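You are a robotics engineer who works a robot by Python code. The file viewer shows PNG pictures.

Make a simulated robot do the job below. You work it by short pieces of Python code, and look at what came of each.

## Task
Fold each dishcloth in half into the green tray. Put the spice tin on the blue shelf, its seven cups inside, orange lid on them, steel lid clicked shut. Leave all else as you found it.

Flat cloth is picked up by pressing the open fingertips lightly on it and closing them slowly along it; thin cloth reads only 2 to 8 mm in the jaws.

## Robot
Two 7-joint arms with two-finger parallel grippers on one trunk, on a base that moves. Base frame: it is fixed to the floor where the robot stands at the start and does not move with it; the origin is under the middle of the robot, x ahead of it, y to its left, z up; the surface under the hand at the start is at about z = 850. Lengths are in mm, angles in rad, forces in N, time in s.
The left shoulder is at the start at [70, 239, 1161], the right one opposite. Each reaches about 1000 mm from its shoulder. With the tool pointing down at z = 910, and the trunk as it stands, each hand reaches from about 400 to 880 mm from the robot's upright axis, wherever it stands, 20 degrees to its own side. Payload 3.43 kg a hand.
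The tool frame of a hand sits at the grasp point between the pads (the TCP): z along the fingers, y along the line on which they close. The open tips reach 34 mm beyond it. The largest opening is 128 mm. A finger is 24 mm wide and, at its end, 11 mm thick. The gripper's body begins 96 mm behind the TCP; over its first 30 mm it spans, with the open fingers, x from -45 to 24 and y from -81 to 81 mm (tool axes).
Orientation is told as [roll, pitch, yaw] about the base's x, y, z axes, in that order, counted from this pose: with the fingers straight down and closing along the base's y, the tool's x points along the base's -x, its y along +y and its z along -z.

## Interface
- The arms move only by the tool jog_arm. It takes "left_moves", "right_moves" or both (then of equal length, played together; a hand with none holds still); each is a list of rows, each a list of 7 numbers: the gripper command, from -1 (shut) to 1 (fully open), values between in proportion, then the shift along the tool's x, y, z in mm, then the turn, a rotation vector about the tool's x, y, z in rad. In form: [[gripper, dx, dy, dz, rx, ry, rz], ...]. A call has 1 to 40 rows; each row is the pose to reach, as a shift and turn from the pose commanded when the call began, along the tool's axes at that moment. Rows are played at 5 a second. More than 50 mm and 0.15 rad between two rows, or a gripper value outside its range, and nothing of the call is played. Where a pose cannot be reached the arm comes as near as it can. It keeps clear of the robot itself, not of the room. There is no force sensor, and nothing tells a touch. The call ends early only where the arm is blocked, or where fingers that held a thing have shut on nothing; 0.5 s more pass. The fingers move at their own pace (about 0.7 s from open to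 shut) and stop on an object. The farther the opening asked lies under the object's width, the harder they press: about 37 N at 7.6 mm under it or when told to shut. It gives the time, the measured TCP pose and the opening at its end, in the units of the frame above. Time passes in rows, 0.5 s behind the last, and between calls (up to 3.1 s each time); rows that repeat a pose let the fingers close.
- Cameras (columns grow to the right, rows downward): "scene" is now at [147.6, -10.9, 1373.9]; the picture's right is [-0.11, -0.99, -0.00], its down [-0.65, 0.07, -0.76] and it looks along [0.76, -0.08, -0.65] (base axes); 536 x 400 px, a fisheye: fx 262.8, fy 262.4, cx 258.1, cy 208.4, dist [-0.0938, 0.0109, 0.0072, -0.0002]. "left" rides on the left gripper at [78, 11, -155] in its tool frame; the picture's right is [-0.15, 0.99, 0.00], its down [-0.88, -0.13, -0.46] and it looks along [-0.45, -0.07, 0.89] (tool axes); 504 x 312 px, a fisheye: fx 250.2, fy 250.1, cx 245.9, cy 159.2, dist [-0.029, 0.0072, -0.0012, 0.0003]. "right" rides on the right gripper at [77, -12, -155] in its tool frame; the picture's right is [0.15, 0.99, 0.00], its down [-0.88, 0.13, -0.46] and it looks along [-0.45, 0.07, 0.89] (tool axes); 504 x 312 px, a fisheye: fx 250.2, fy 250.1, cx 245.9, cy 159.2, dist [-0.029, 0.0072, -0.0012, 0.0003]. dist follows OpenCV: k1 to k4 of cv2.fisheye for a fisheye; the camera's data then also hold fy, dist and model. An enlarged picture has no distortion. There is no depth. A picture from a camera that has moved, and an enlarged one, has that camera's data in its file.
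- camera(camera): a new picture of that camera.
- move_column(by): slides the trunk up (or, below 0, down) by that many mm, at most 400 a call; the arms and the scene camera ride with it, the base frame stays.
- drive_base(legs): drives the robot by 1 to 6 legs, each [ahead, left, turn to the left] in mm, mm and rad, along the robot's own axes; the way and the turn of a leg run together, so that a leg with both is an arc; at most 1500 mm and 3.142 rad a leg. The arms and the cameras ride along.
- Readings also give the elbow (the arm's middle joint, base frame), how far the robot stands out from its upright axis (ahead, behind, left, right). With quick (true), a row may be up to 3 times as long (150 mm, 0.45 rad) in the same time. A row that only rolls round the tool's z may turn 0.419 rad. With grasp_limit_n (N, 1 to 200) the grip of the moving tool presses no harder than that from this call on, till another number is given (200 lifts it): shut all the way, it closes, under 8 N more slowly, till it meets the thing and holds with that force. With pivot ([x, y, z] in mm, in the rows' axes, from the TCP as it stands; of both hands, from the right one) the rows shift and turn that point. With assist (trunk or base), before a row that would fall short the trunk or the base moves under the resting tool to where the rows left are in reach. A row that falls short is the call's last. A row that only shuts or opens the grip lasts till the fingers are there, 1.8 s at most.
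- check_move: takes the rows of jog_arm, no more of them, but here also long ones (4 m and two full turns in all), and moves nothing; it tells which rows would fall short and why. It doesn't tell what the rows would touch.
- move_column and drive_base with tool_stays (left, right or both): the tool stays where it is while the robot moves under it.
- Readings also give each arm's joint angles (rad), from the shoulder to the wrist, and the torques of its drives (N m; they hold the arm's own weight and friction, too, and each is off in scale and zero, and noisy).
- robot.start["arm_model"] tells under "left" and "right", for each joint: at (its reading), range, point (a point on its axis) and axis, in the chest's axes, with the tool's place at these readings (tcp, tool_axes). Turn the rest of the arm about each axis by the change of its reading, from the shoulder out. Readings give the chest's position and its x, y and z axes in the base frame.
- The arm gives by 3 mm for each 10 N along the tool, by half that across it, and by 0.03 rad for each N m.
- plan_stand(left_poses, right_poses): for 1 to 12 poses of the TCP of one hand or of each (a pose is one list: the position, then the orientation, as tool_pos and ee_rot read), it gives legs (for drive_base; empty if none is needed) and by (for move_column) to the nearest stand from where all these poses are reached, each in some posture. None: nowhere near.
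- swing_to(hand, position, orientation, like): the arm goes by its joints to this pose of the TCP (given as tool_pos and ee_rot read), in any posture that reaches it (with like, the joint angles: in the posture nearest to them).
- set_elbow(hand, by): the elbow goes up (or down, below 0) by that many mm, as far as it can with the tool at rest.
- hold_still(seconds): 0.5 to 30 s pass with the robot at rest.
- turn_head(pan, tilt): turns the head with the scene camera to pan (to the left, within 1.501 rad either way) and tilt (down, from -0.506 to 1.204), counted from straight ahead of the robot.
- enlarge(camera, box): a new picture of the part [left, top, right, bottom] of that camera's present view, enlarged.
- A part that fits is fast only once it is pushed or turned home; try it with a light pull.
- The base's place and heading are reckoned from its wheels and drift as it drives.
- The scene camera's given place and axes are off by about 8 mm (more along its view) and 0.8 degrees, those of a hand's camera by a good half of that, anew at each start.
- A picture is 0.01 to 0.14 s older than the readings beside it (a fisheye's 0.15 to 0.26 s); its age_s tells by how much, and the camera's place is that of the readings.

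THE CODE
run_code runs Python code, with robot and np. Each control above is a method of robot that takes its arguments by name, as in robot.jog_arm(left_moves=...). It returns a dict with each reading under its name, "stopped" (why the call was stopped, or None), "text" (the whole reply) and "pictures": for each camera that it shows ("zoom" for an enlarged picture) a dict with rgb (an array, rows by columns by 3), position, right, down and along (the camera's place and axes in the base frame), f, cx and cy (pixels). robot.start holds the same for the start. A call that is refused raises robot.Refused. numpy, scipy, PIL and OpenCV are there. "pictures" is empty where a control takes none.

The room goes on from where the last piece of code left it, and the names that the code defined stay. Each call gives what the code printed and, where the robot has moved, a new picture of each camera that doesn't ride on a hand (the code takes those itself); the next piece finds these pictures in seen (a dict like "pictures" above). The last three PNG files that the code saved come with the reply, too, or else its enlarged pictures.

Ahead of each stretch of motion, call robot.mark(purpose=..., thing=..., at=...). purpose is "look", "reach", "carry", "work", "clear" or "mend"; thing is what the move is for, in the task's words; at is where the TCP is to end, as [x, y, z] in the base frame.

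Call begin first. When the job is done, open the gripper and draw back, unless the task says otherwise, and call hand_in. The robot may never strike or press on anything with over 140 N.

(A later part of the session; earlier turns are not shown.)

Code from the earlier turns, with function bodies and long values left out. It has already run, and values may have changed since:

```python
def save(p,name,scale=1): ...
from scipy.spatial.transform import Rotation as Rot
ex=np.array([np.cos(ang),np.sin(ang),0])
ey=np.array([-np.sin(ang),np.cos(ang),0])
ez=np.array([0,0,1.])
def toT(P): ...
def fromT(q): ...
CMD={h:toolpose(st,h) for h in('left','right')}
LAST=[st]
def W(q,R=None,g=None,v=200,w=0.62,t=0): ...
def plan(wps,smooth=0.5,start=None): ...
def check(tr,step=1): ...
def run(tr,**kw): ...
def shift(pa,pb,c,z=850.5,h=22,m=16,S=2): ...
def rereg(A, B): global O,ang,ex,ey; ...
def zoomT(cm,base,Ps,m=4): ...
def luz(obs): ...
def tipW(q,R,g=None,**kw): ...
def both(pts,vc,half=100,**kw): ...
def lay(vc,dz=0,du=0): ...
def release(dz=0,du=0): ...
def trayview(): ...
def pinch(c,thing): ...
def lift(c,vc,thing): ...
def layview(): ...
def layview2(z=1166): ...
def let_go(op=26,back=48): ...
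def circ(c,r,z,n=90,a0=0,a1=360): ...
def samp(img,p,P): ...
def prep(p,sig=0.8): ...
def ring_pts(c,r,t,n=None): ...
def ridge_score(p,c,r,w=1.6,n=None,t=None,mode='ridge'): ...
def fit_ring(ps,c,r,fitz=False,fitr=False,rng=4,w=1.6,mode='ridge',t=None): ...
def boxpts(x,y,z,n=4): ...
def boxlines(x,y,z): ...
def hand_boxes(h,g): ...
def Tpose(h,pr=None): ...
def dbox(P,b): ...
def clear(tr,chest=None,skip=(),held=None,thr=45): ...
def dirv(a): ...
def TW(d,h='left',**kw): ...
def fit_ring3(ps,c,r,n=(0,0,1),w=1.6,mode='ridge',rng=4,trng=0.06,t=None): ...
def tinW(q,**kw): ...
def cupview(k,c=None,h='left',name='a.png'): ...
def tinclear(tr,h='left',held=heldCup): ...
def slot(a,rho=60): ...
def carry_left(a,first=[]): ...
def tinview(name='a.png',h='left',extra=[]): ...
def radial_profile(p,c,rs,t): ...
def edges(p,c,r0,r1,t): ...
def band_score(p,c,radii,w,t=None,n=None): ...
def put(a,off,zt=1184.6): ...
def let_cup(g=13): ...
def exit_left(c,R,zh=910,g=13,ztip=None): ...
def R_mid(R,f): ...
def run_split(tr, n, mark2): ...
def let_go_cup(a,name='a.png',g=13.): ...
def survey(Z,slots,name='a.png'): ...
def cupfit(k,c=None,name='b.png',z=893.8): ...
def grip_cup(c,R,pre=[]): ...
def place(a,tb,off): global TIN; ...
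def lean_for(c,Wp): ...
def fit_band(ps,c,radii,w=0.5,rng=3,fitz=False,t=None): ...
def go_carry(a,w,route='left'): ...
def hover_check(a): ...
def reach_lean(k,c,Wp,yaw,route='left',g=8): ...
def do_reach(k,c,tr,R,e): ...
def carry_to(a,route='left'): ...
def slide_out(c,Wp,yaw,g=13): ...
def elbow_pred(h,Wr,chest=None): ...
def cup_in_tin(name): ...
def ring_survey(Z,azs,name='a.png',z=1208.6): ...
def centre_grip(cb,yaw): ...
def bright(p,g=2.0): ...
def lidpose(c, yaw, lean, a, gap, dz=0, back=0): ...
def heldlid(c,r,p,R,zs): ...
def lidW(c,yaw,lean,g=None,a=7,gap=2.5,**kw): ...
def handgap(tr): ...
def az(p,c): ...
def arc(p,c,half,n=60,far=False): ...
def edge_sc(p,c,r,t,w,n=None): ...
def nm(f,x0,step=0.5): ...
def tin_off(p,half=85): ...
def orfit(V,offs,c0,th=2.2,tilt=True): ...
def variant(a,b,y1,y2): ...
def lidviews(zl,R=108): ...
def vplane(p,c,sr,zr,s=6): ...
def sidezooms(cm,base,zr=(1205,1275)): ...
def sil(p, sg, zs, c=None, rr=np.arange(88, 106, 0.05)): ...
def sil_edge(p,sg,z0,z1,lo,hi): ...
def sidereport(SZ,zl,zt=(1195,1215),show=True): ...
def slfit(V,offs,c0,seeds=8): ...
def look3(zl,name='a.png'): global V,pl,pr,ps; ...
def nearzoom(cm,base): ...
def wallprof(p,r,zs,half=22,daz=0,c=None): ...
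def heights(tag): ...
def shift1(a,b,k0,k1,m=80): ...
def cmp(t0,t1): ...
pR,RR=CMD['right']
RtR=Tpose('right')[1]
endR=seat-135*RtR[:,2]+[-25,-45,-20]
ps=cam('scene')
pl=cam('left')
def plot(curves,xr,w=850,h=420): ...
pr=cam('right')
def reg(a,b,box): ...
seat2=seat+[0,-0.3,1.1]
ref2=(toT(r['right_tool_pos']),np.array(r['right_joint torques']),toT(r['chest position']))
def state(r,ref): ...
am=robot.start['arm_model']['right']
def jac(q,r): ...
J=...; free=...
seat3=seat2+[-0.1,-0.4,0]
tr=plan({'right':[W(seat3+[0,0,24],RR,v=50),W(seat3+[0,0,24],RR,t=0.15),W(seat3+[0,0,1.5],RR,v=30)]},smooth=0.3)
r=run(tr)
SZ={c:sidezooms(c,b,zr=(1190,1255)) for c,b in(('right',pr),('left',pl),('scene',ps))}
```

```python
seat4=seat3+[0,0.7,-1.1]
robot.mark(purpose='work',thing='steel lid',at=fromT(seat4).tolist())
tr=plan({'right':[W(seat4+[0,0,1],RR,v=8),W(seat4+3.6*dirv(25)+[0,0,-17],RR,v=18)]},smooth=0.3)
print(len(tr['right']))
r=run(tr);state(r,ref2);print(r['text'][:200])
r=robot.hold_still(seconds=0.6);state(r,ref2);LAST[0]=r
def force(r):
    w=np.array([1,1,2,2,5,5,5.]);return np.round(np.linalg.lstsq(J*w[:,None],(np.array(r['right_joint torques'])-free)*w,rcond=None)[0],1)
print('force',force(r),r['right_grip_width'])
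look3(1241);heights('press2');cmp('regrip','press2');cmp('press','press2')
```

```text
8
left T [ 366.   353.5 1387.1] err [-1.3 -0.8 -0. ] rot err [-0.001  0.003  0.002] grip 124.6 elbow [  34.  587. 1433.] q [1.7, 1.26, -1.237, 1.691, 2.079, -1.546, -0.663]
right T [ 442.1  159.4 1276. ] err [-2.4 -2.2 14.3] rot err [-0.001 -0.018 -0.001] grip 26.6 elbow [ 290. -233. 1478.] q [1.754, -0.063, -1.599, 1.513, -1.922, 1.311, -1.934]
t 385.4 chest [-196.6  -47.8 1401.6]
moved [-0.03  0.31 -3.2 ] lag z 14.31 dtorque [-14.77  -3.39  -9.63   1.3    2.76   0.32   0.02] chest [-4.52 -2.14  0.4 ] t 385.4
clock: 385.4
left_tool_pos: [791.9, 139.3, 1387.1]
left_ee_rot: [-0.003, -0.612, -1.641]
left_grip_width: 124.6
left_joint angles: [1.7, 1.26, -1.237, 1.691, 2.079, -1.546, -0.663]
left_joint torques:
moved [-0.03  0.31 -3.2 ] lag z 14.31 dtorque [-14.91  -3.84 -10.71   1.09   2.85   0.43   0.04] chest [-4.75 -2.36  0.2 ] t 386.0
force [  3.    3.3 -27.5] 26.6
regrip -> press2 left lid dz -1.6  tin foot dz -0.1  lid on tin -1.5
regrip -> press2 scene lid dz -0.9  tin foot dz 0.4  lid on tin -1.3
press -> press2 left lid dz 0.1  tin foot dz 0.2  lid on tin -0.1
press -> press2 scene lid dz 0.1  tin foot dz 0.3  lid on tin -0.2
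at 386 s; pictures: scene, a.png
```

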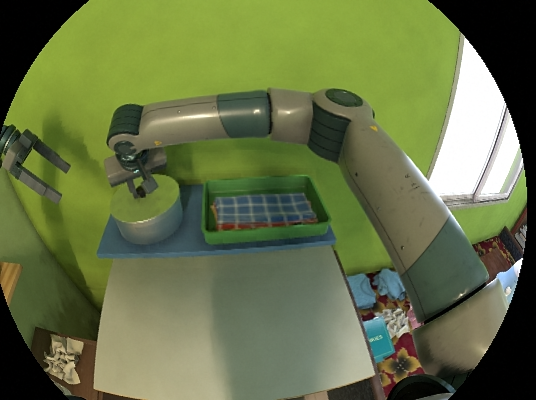

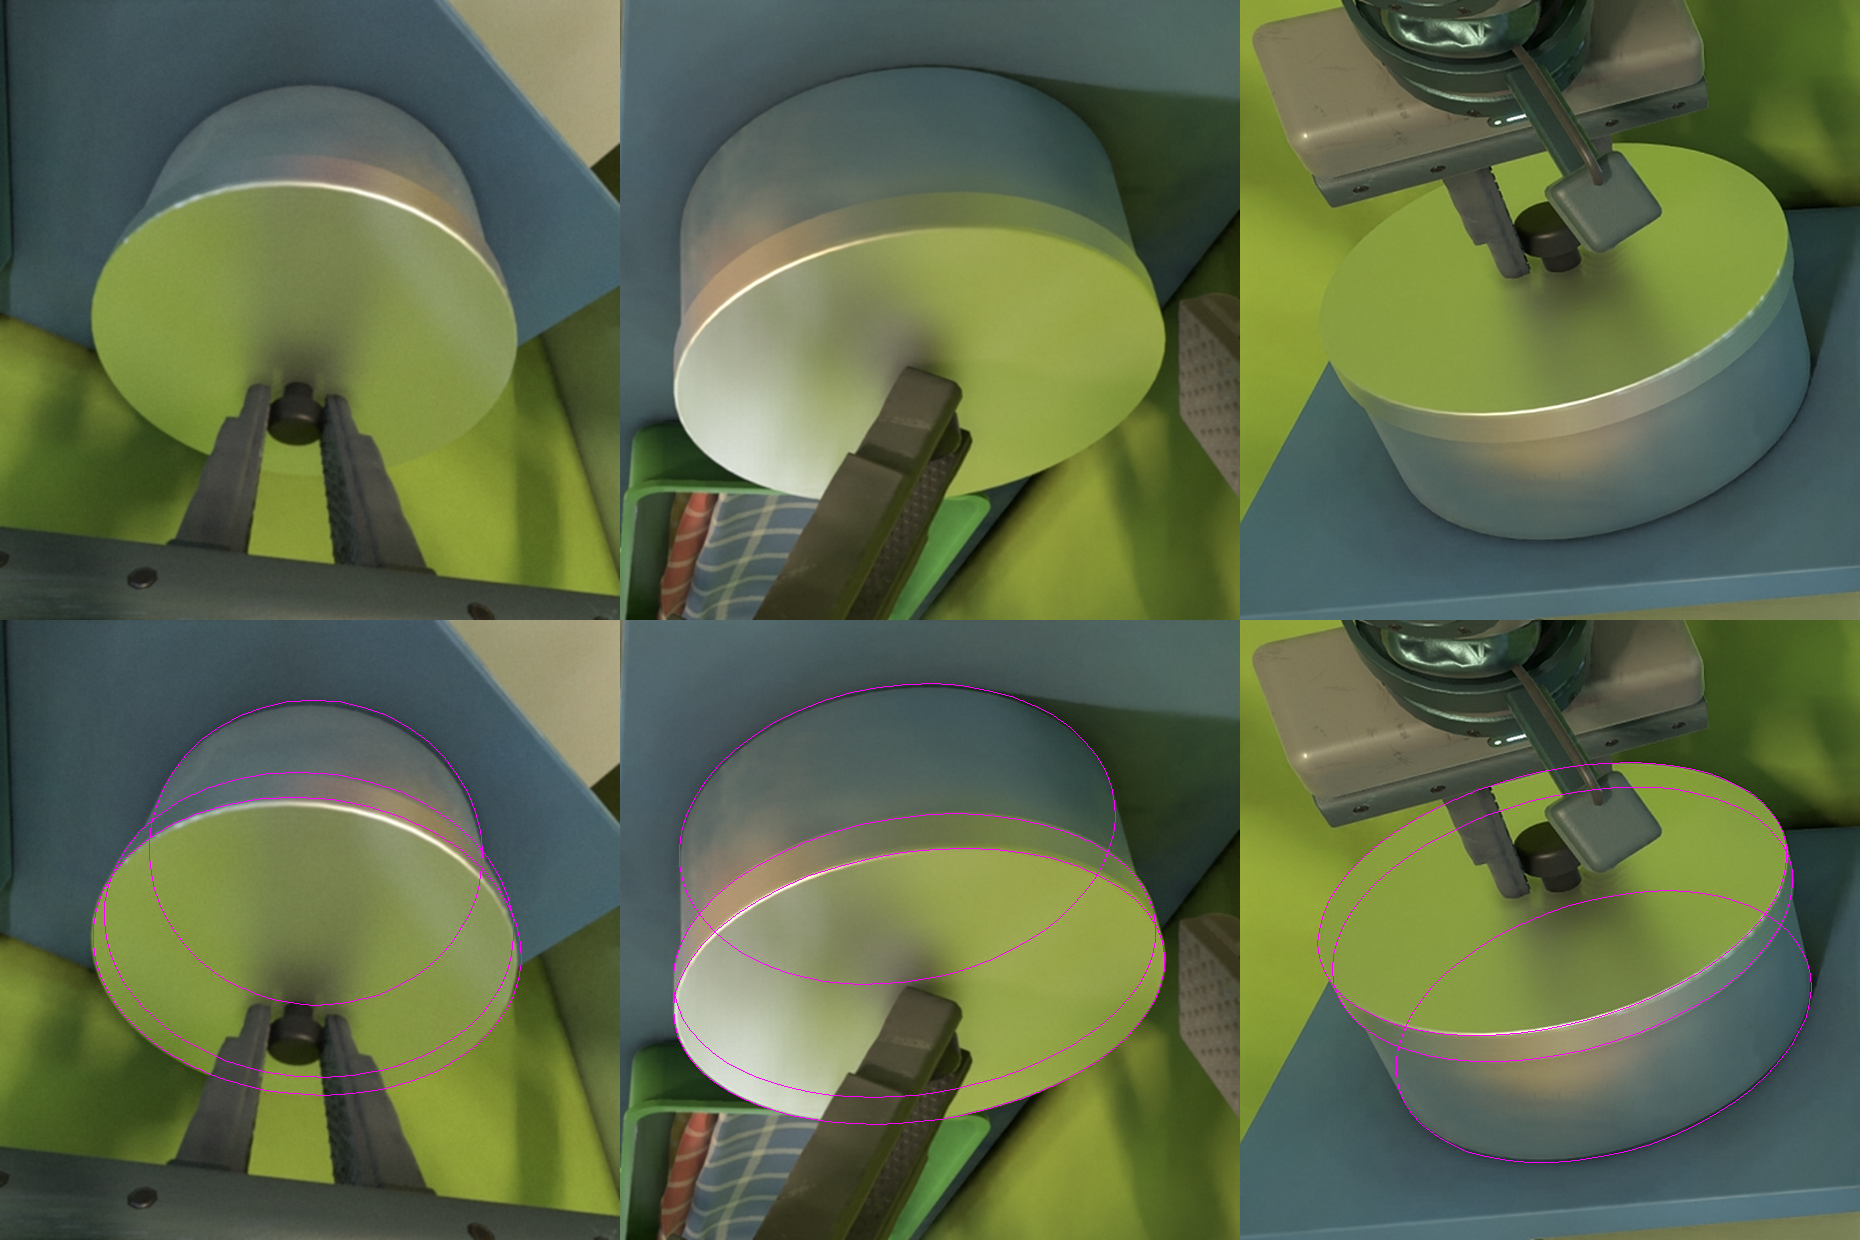

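```python
neutral=np.r_[seat4[0],seat4[1]-0.2,1276.9]
robot.mark(purpose='work',thing='steel lid',at=fromT(neutral).tolist())
tr=plan({'right':[W(neutral+[0,0,-1],RR,v=22),W(neutral+[0,0,1.4],RR,v=5)]},smooth=0.3)
r=run(tr);state(r,ref2);print('force',force(r))
r=robot.hold_still(seconds=1.0);state(r,ref2);LAST[0]=r;print('force',force(r))
look3(1241);heights('pull3');cmp('press2','pull3');cmp('regrip','pull3')
```

```text
left T [ 368.6  355.  1386.4] err [ 1.4  0.7 -0.7] rot err [-0.003  0.006  0.001] grip 124.6 elbow [  33.  587. 1433.] q [1.703, 1.264, -1.236, 1.7, 2.079, -1.548, -0.656]
right T [ 442.4  159.6 1276.2] err [ 1.2 -0.2 -2.1] rot err [-0.002 -0.002 -0.001] grip 26.6 elbow [ 289. -234. 1481.] q [1.761, -0.059, -1.595, 1.52, -1.904, 1.319, -1.936]
t 387.7 chest [-191.4  -45.5 1401.1]
moved [ 0.29  0.57 -3.  ] lag z -2.1 dtorque [ 2.33 -0.48  1.76 -0.2  -0.12  0.02 -0.06] chest [ 0.68  0.2  -0.1 ] t 387.7
force [-1.8 -1.6  4.5]
moved [-0.17  0.14 -1.3 ] lag z -0.4 dtorque [-0.16 -1.01  0.37 -0.37  0.04 -0.1   0.  ] chest [ 0.04 -0.09  0.1 ] t 388.7
force [-0.2 -0.1  0.3]
press2 -> pull3 left lid dz 2.3  tin foot dz -0.5  lid on tin 2.8
press2 -> pull3 scene lid dz 1.5  tin foot dz -0.6  lid on tin 2.1
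regrip -> pull3 left lid dz 0.7  tin foot dz -0.5  lid on tin 1.2
regrip -> pull3 scene lid dz 0.6  tin foot dz -0.2  lid on tin 0.8
at 389 s; pictures: scene, a.png
```

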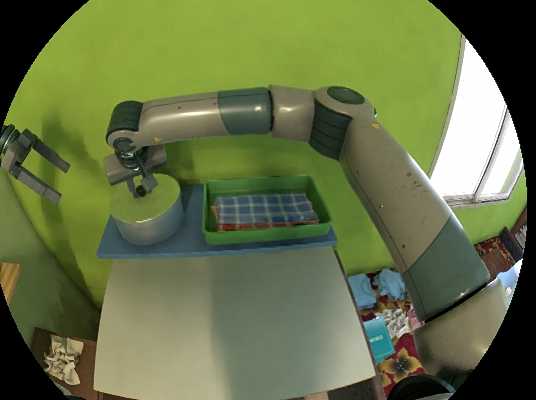

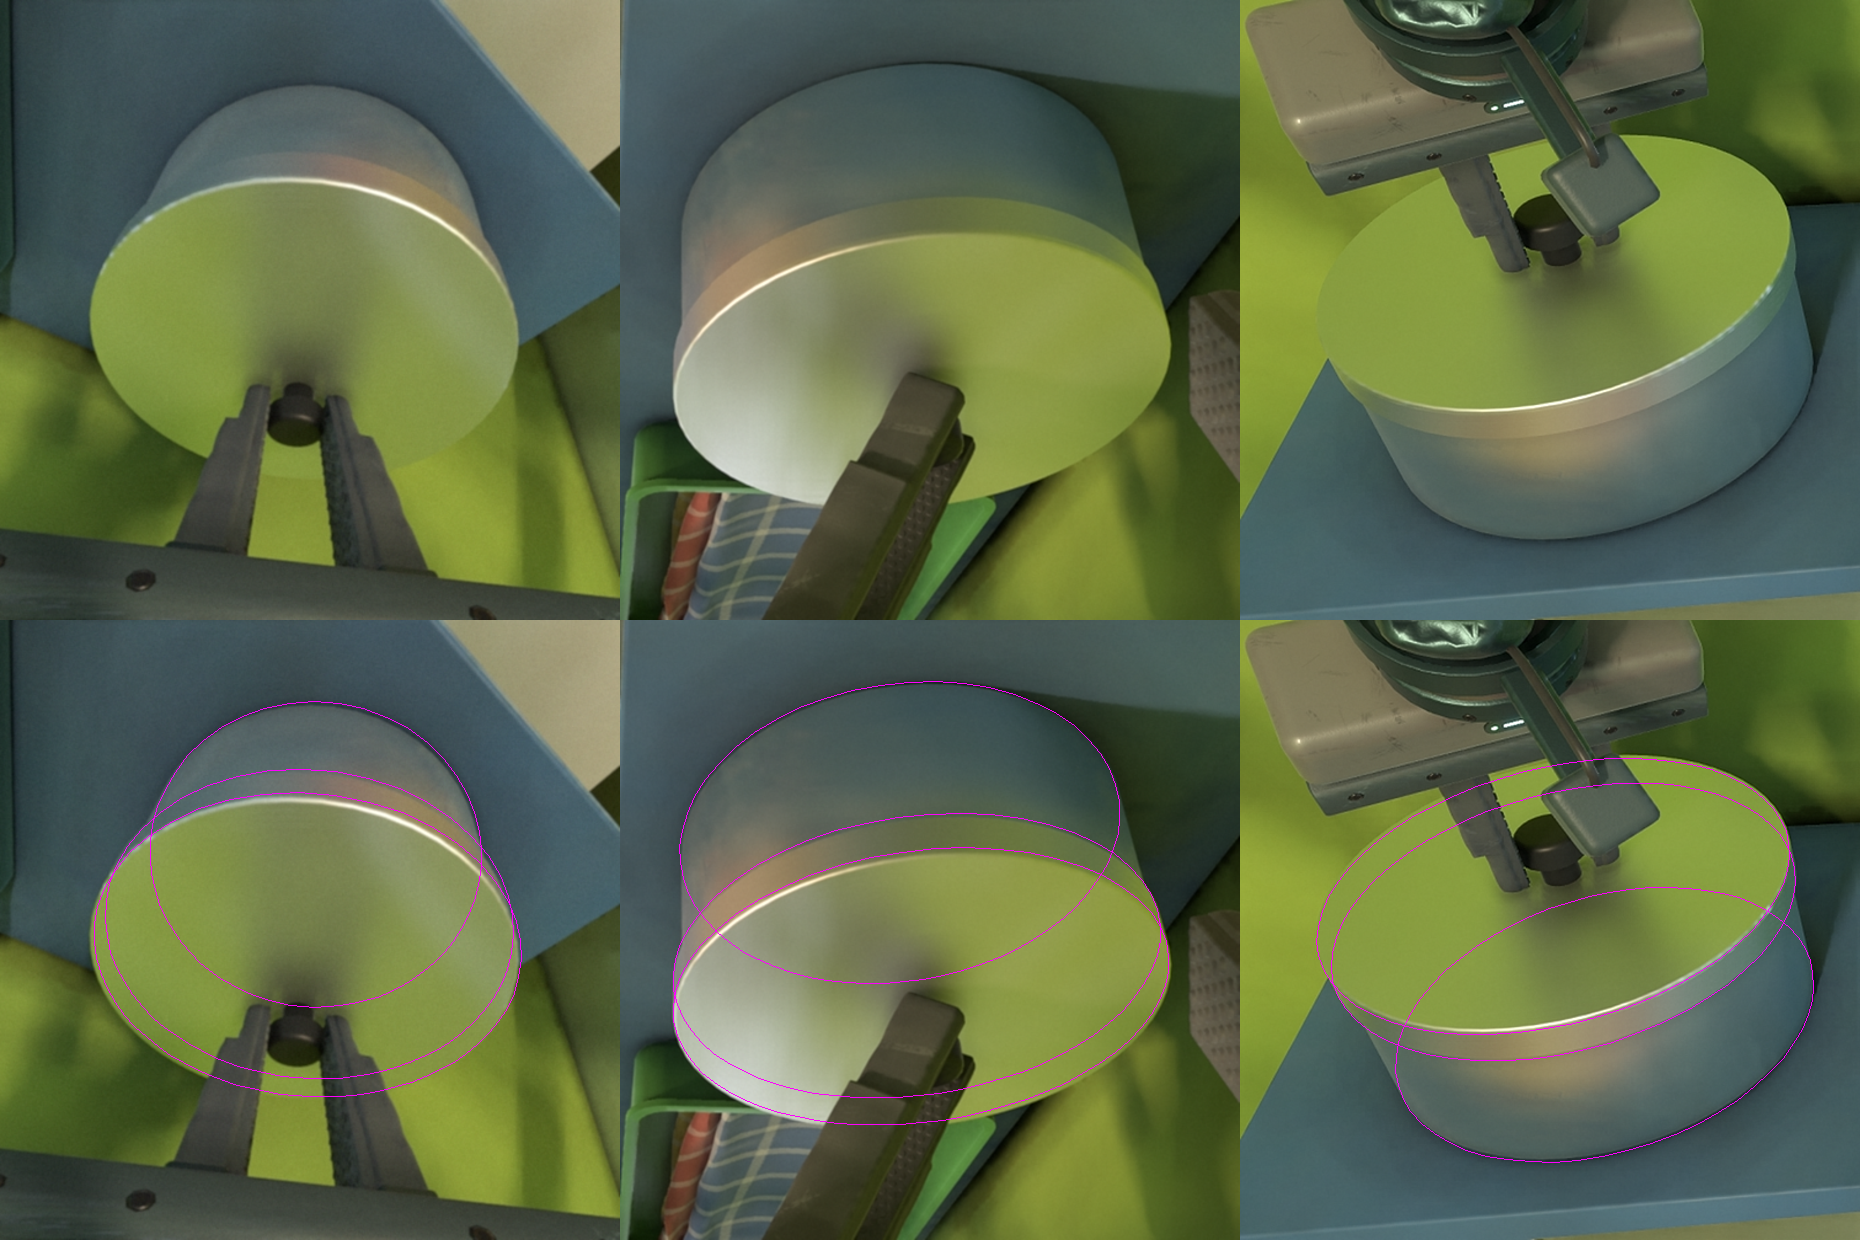

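```python
base_=np.r_[neutral[:2],1277.4]
robot.mark(purpose='mend',thing='steel lid',at=fromT(base_).tolist())
tr=plan({'right':[W(base_+[0,0,24],RR,v=50),W(base_+[0,0,24],RR,t=0.15),W(base_+[0,0,0.8],RR,v=30)]},smooth=0.3)
r=run(tr);state(r,ref2);print('force',force(r))
assert abs(force(r)[2])<2.5 and r['right_tool_pos'][2]<1278.8
robot.mark(purpose='work',thing='steel lid',at=fromT(base_+[0,0,-1.3]).tolist())
tr=plan({'right':[W(base_+[0,0,-1.3],RR,v=10),W(base_+4.4*dirv(22)+[0,0,-23.5],RR,v=22)]},smooth=0.3)
r=run(tr);state(r,ref2);print('force',force(r))
if not r['stopped']:
    r=robot.hold_still(seconds=0.5);state(r,ref2);LAST[0]=r;print('force',force(r))
    look3(1241);heights('press3');cmp('press2','press3');cmp('regrip','press3')
    zp_=r['right_tool_pos'][2];neutral=np.r_[neutral[:2],zp_+0.6]
    tr=plan({'right':[W(neutral+[0,0,-2],RR,v=24),W(neutral+[0,0,-0.4],RR,v=4)]},smooth=0.3)
    r=run(tr);state(r,ref2);print('force',force(r))
    r=robot.hold_still(seconds=1.0);state(r,ref2);LAST[0]=r;print('force',force(r))
    look3(1241);heights('neut3');cmp('press3','neut3');cmp('regrip','neut3')
```

```text
left T [ 368.2  354.6 1386.2] err [ 1.   0.3 -0.9] rot err [-0.002  0.004  0.002] grip 124.6 elbow [  33.  587. 1433.] q [1.703, 1.264, -1.236, 1.7, 2.079, -1.546, -0.656]
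right T [ 442.5  159.7 1277.7] err [ 1.3 -0.2 -0.5] rot err [-0.003 -0.001  0.001] grip 26.6 elbow [ 289. -233. 1483.] q [1.765, -0.061, -1.595, 1.515, -1.899, 1.319, -1.939]
t 390.9 chest [-192.1  -45.7 1401.3]
moved [ 0.38  0.61 -1.5 ] lag z -0.5 dtorque [-0.15 -0.18  0.17  0.22 -0.14 -0.23  0.07] chest [ 0.04 -0.09  0.1 ] t 390.9
force [0.2 0.3 0.1]
left T [ 364.8  353.1 1387.5] err [-2.5 -1.3  0.4] rot err [-0.002  0.003  0.002] grip 124.6 elbow [  34.  587. 1433.] q [1.698, 1.258, -1.239, 1.688, 2.077, -1.546, -0.665]
right T [ 441.8  159.1 1275.8] err [-3.5 -2.4 21.9] rot err [ 0.    -0.026  0.   ] grip 26.6 elbow [ 290. -233. 1478.] q [1.752, -0.063, -1.604, 1.513, -1.93, 1.302, -1.932]
t 392.6 chest [-198.8  -48.6 1401.7]
moved [-0.36  0.06 -3.4 ] lag z 21.9 dtorque [-23.48  -4.05 -16.41   2.     4.37   1.04   0.11] chest [-6.7 -2.9  0.5] t 392.6
force [  4.2   3.7 -41.8]
moved [-0.36  0.06 -3.5 ] lag z 21.8 dtorque [-23.    -4.68 -16.53   1.86   4.53   1.22   0.06] chest [-6.97 -3.03  0.3 ] t 393.1
force [  3.6   3.  -41.6]
press2 -> press3 left lid dz 0.0  tin foot dz 0.1  lid on tin -0.1
press2 -> press3 scene lid dz -0.2  tin foot dz -0.3  lid on tin 0.1
regrip -> press3 left lid dz -1.6  tin foot dz 0.0  lid on tin -1.6
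regrip -> press3 scene lid dz -1.1  tin foot dz 0.1  lid on tin -1.2
left T [ 368.3  354.8 1386.8] err [ 1.   0.4 -0.3] rot err [-0.003  0.004  0.002] grip 124.6 elbow [  33.  587. 1433.] q [1.707, 1.262, -1.236, 1.696, 2.08, -1.55, -0.654]
right T [ 442.2  159.4 1276. ] err [ 1.  -0.4  0.1] rot err [ 0.    -0.005  0.   ] grip 26.6 elbow [ 290. -235. 1478.] q [1.756, -0.059, -1.587, 1.522, -1.913, 1.326, -1.937]
t 394.9 chest [-192.   -45.7 1399.9]
moved [ 0.06  0.36 -3.2 ] lag z 0.1 dtorque [-1.2  -0.48 -0.32  0.87  0.58  0.25  0.02] chest [ 0.13 -0.05 -1.3 ] t 394.9
force [-2.4 -1.6 -0.8]
moved [ 0.1   0.26 -3.2 ] lag z 0.1 dtorque [-0.86 -1.11 -0.44  0.69  0.66  0.32  0.01] chest [ 0.36  0.16 -1.2 ] t 395.9
force [-2.6 -1.8 -0.8]
press3 -> neut3 left lid dz 0.1  tin foot dz 0.1  lid on tin 0.0
press3 -> neut3 scene lid dz -0.2  tin foot dz -0.4  lid on tin 0.2
regrip -> neut3 left lid dz -1.5  tin foot dz 0.1  lid on tin -1.6
regrip -> neut3 scene lid dz -1.3  tin foot dz -0.3  lid on tin -1.0
at 396 s; pictures: scene, a.png
```

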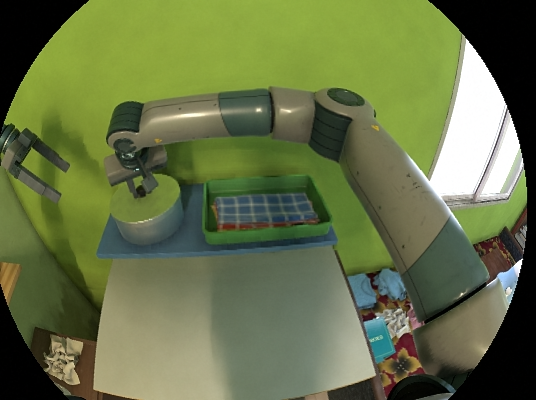

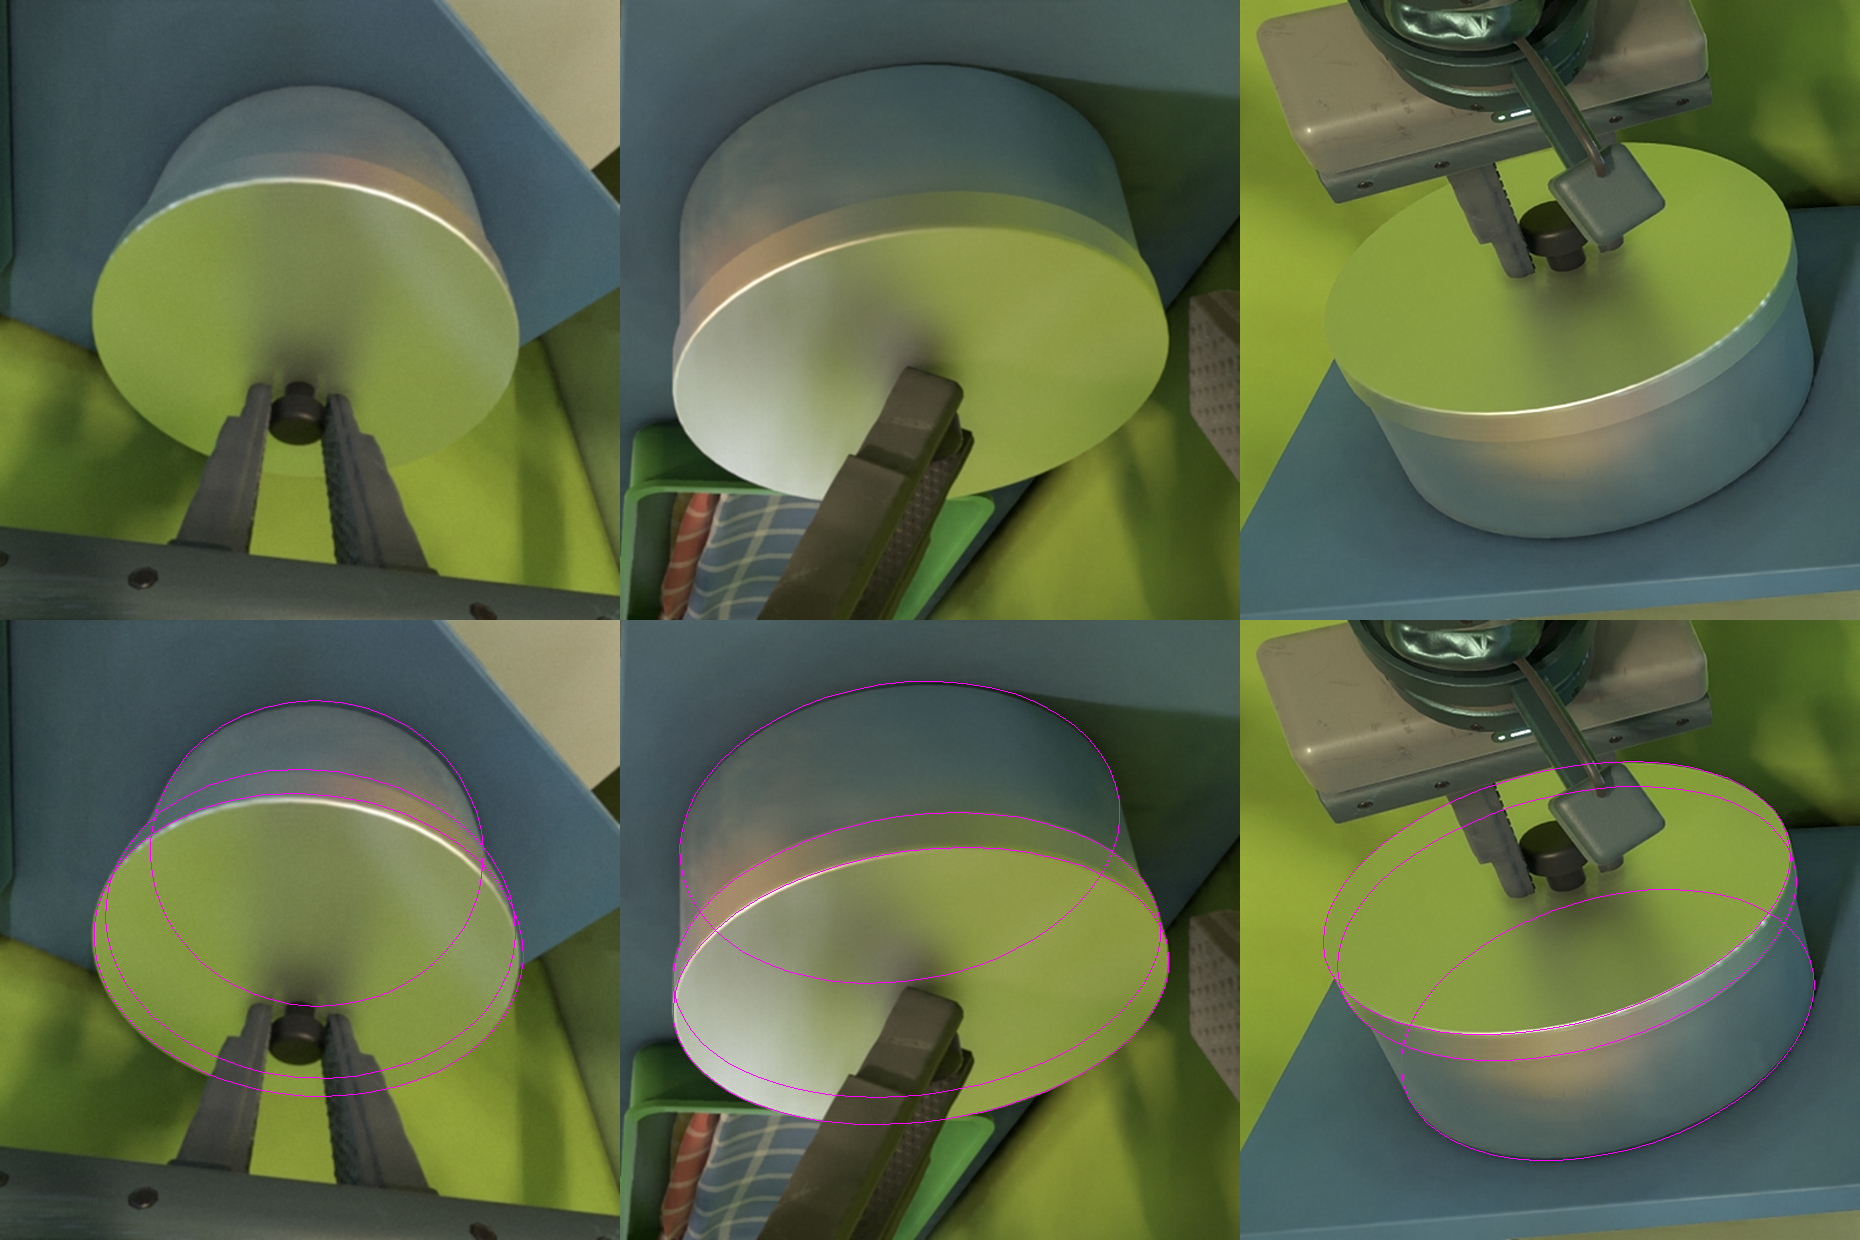

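```python
cz=Tpose('right')[0].copy()
robot.mark(purpose='work',thing='steel lid',at=fromT(cz+[0,0,1.3]).tolist())
r=run({'right':[(fromT(cz+[0,0,z]),RR,0.) for z in(0.6,1.0,1.3)]});state(r,ref2);print('force',force(r))
r=robot.hold_still(seconds=1.5);state(r,ref2);LAST[0]=r;print('force',force(r))
look3(1241,'c.png');heights('pull4');cmp('press3','pull4');cmp('regrip','pull4')
import os;os.remove('c.png')
```

```text
left T [ 368.4  354.9 1386.2] err [ 1.2  0.5 -0.9] rot err [-0.003  0.006  0.001] grip 124.6 elbow [  33.  587. 1432.] q [1.705, 1.262, -1.236, 1.698, 2.08, -1.55, -0.654]
right T [ 442.2  159.3 1276. ] err [ 1.  -0.5 -1.2] rot err [ 0.    -0.005  0.   ] grip 26.6 elbow [ 290. -235. 1478.] q [1.756, -0.058, -1.587, 1.522, -1.911, 1.326, -1.937]
t 396.6 chest [-191.7  -45.5 1400. ]
moved [ 0.1   0.26 -3.2 ] lag z -1.2 dtorque [ 0.5  -1.08  0.17  0.61  0.47  0.22  0.03] chest [ 0.36  0.16 -1.2 ] t 396.6
force [-2.7 -1.8  0.9]
moved [ 0.1   0.26 -3.2 ] lag z -1.2 dtorque [ 0.75 -1.17  0.68  0.21  0.12  0.    0.03] chest [ 0.41  0.07 -1.2 ] t 398.1
force [-1.6 -0.9  1.6]
press3 -> pull4 left lid dz 0.3  tin foot dz 0.3  lid on tin 0.0
press3 -> pull4 scene lid dz -0.1  tin foot dz -0.4  lid on tin 0.3
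regrip -> pull4 left lid dz -1.3  tin foot dz 0.3  lid on tin -1.6
regrip -> pull4 scene lid dz -1.3  tin foot dz -0.3  lid on tin -1.0
at 398 s; pictures: scene, 705_zoom.png, 706_zoom.png, 707_zoom.png
```

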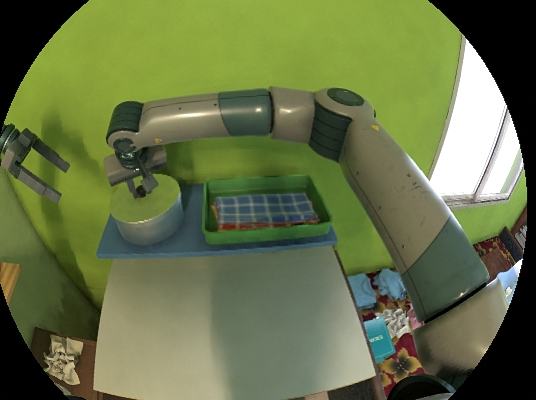

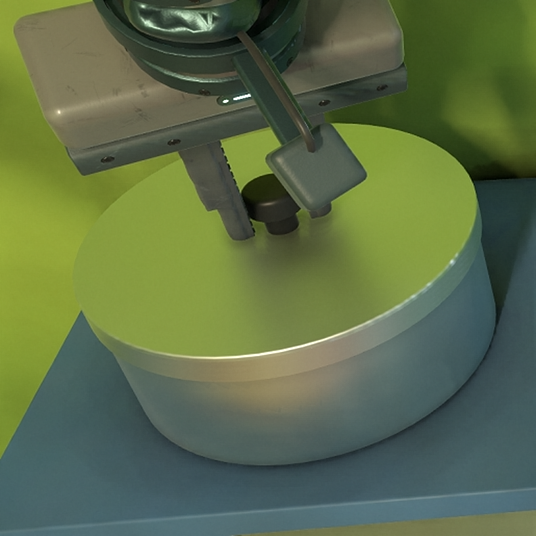

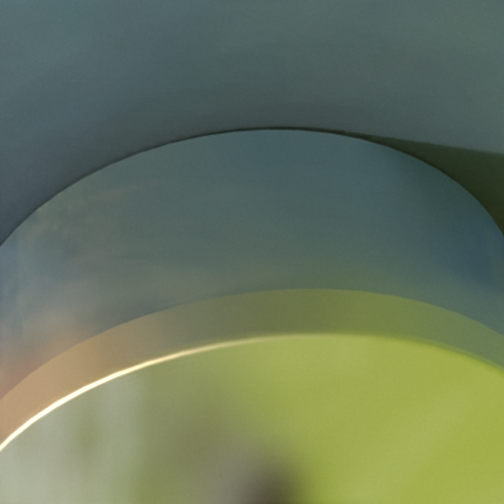

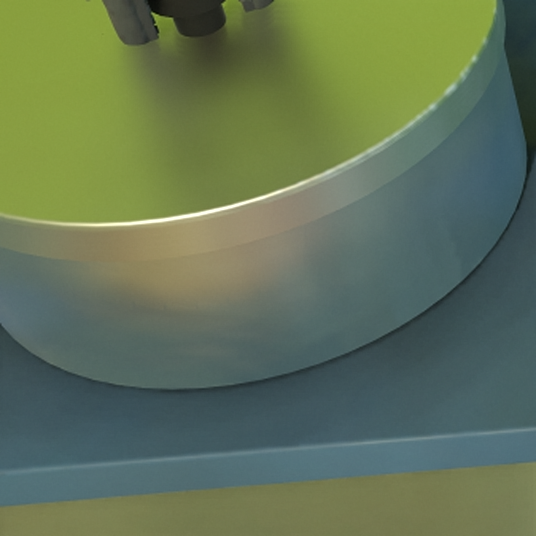

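```python
pn_=fromT(cz)
pre=[(pn_,RR,0.),(pn_,RR,0.),(pn_,RR,42.),(pn_,RR,60.)]
tr=plan({'right':[W(cz-50*RtR[:,2]+[0,0,8],RR,g=66,v=130),W(endR,RR,g=80,v=180)]},start={'right':(pn_,RR,60.)})
tr={'right':pre+tr['right']}
r=check(tr);assert 'every row' in r['text']
robot.mark(purpose='clear',thing='steel lid',at=fromT(endR).tolist())
r=run(tr)
r=robot.hold_still(seconds=1.0);LAST[0]=r
look3(1241);heights('free3');cmp('press3','free3');cmp('free','free3')
SZ={c:sidezooms(c,b,zr=(1190,1255)) for c,b in(('right',pr),('left',pl),('scene',ps))}
sidereport(SZ,(1228,1236),zt=(1180,1196),show=False)
ztr=zoomT('scene',ps,[(343,13,1160),(343,-298,1160),(554,13,1205),(554,-298,1205)],m=8);save(ztr,'t.png',1.8)
```

```text
every row is in reach
left T [ 368.2  354.9 1386.1] err [ 1.   0.5 -1. ] rot err [-0.003  0.006  0.001] grip 124.6 elbow [  33.  587. 1432.] q [1.703, 1.262, -1.236, 1.695, 2.08, -1.55, -0.658]
right T [ 352.    84.6 1372.9] err [ 0.5 -0.2 -0.3] rot err [-0.002  0.003  0.004] grip 79.6 elbow [ 273. -306. 1549.] q [1.916, 0.108, -1.454, 1.866, -1.742, 1.487, -1.791]
t 401.3 chest [-192.5  -46.3 1400.1]
press3 -> free3 left lid dz 0.1  tin foot dz 0.0  lid on tin 0.1
press3 -> free3 scene lid dz -0.1  tin foot dz -0.3  lid on tin 0.2
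free -> free3 left lid dz -1.7  tin foot dz -0.6  lid on tin -1.1
free -> free3 scene lid dz -1.2  tin foot dz -0.2  lid on tin -1.0
right n [ 0.56 -0.83] tin r [np.float64(93.85), np.float64(95.55)] lid r [np.float64(96.75), np.float64(97.95)] str [4.5, 3.6, 4.1, 4.5] offset along n -0.25
left n [-0.94 -0.35] tin r [np.float64(94.85), np.float64(95.25)] lid r [np.float64(97.9), np.float64(98.05)] str [3.5, 9.3, 4.6, 8.0] offset along n -0.12
scene n [ 0.4  -0.91] tin r [np.float64(95.2), np.float64(94.9)] lid r [np.float64(98.05), np.float64(98.1)] str [4.3, 5.7, 3.9, 6.5] offset along n 0.17
offset [0.063 0.074]
at 402 s; pictures: scene, a.png, t.png
```

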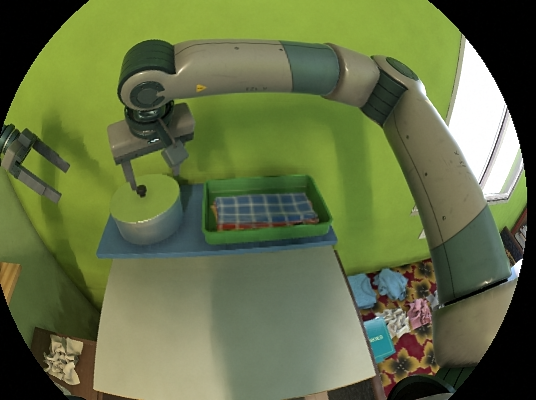

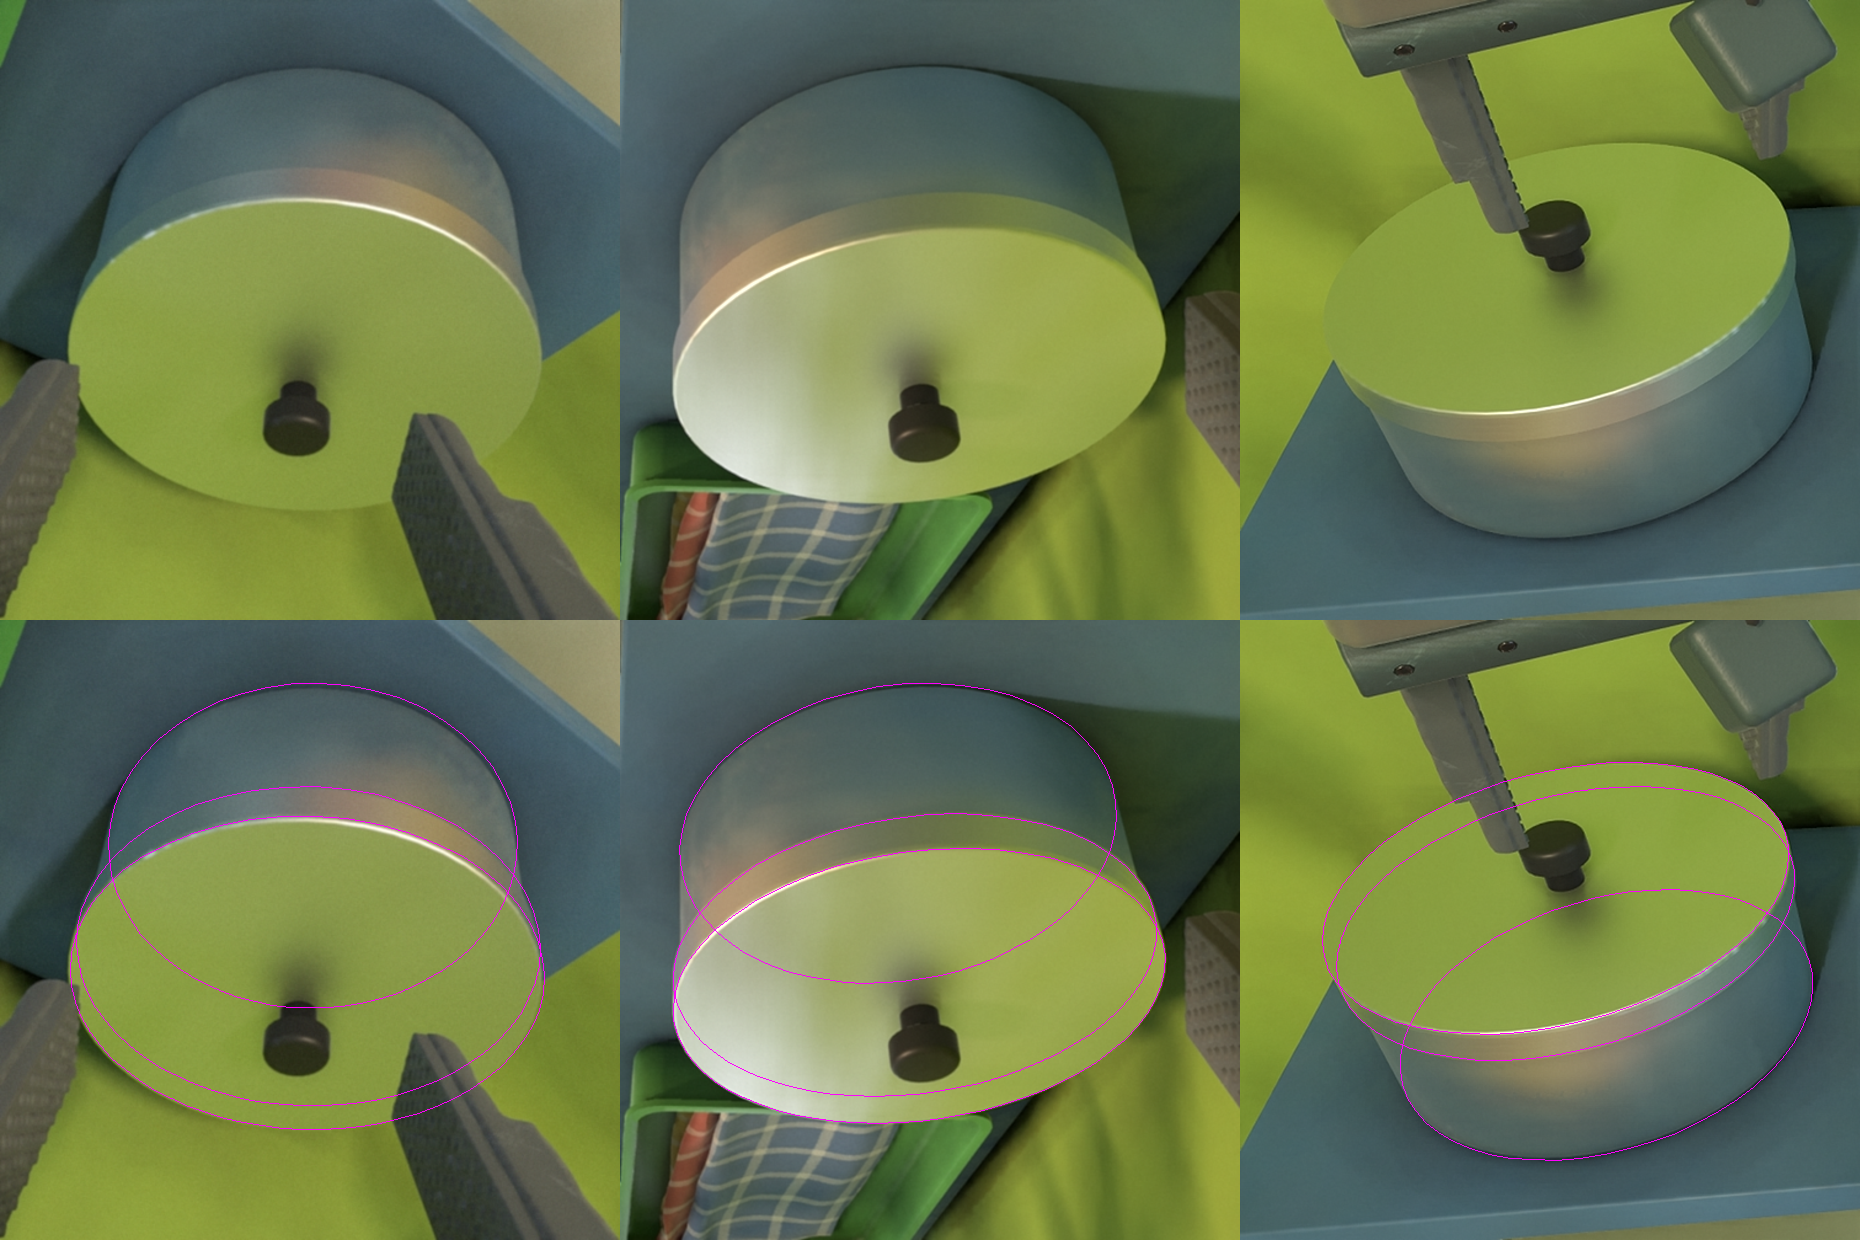

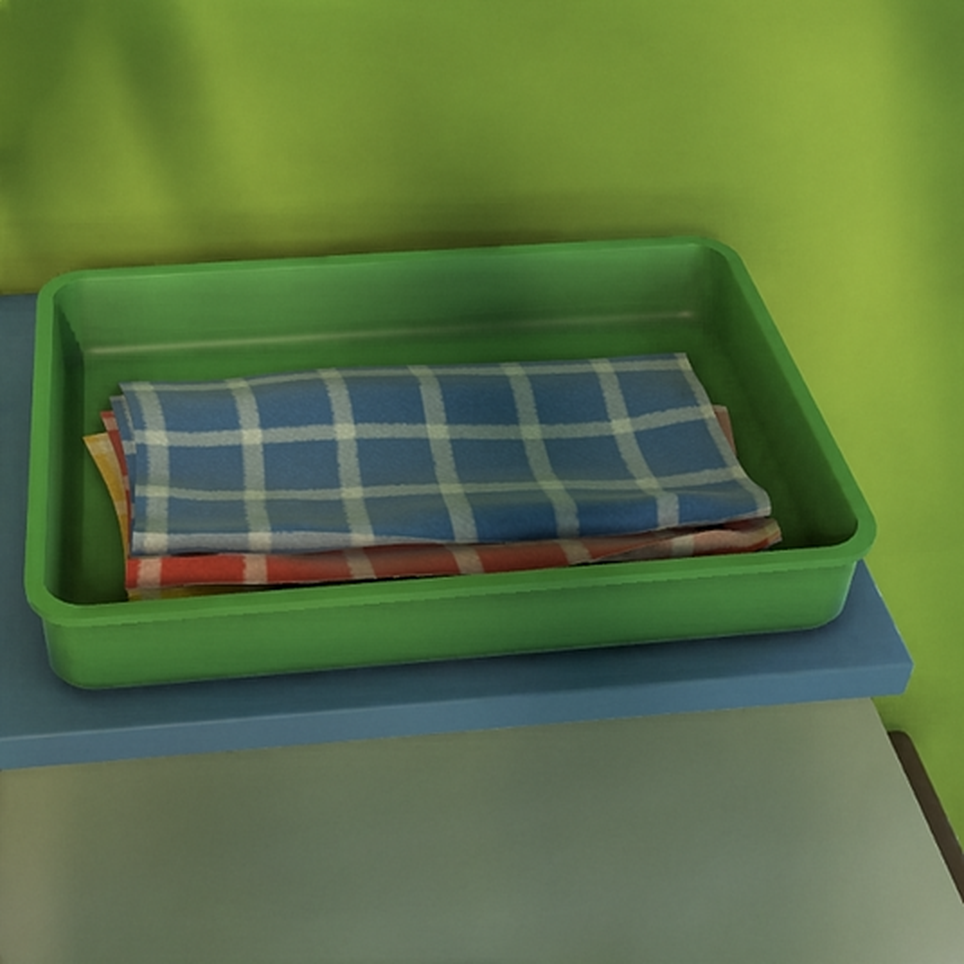

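Request:
hand_in()

```text
Handed in.
```

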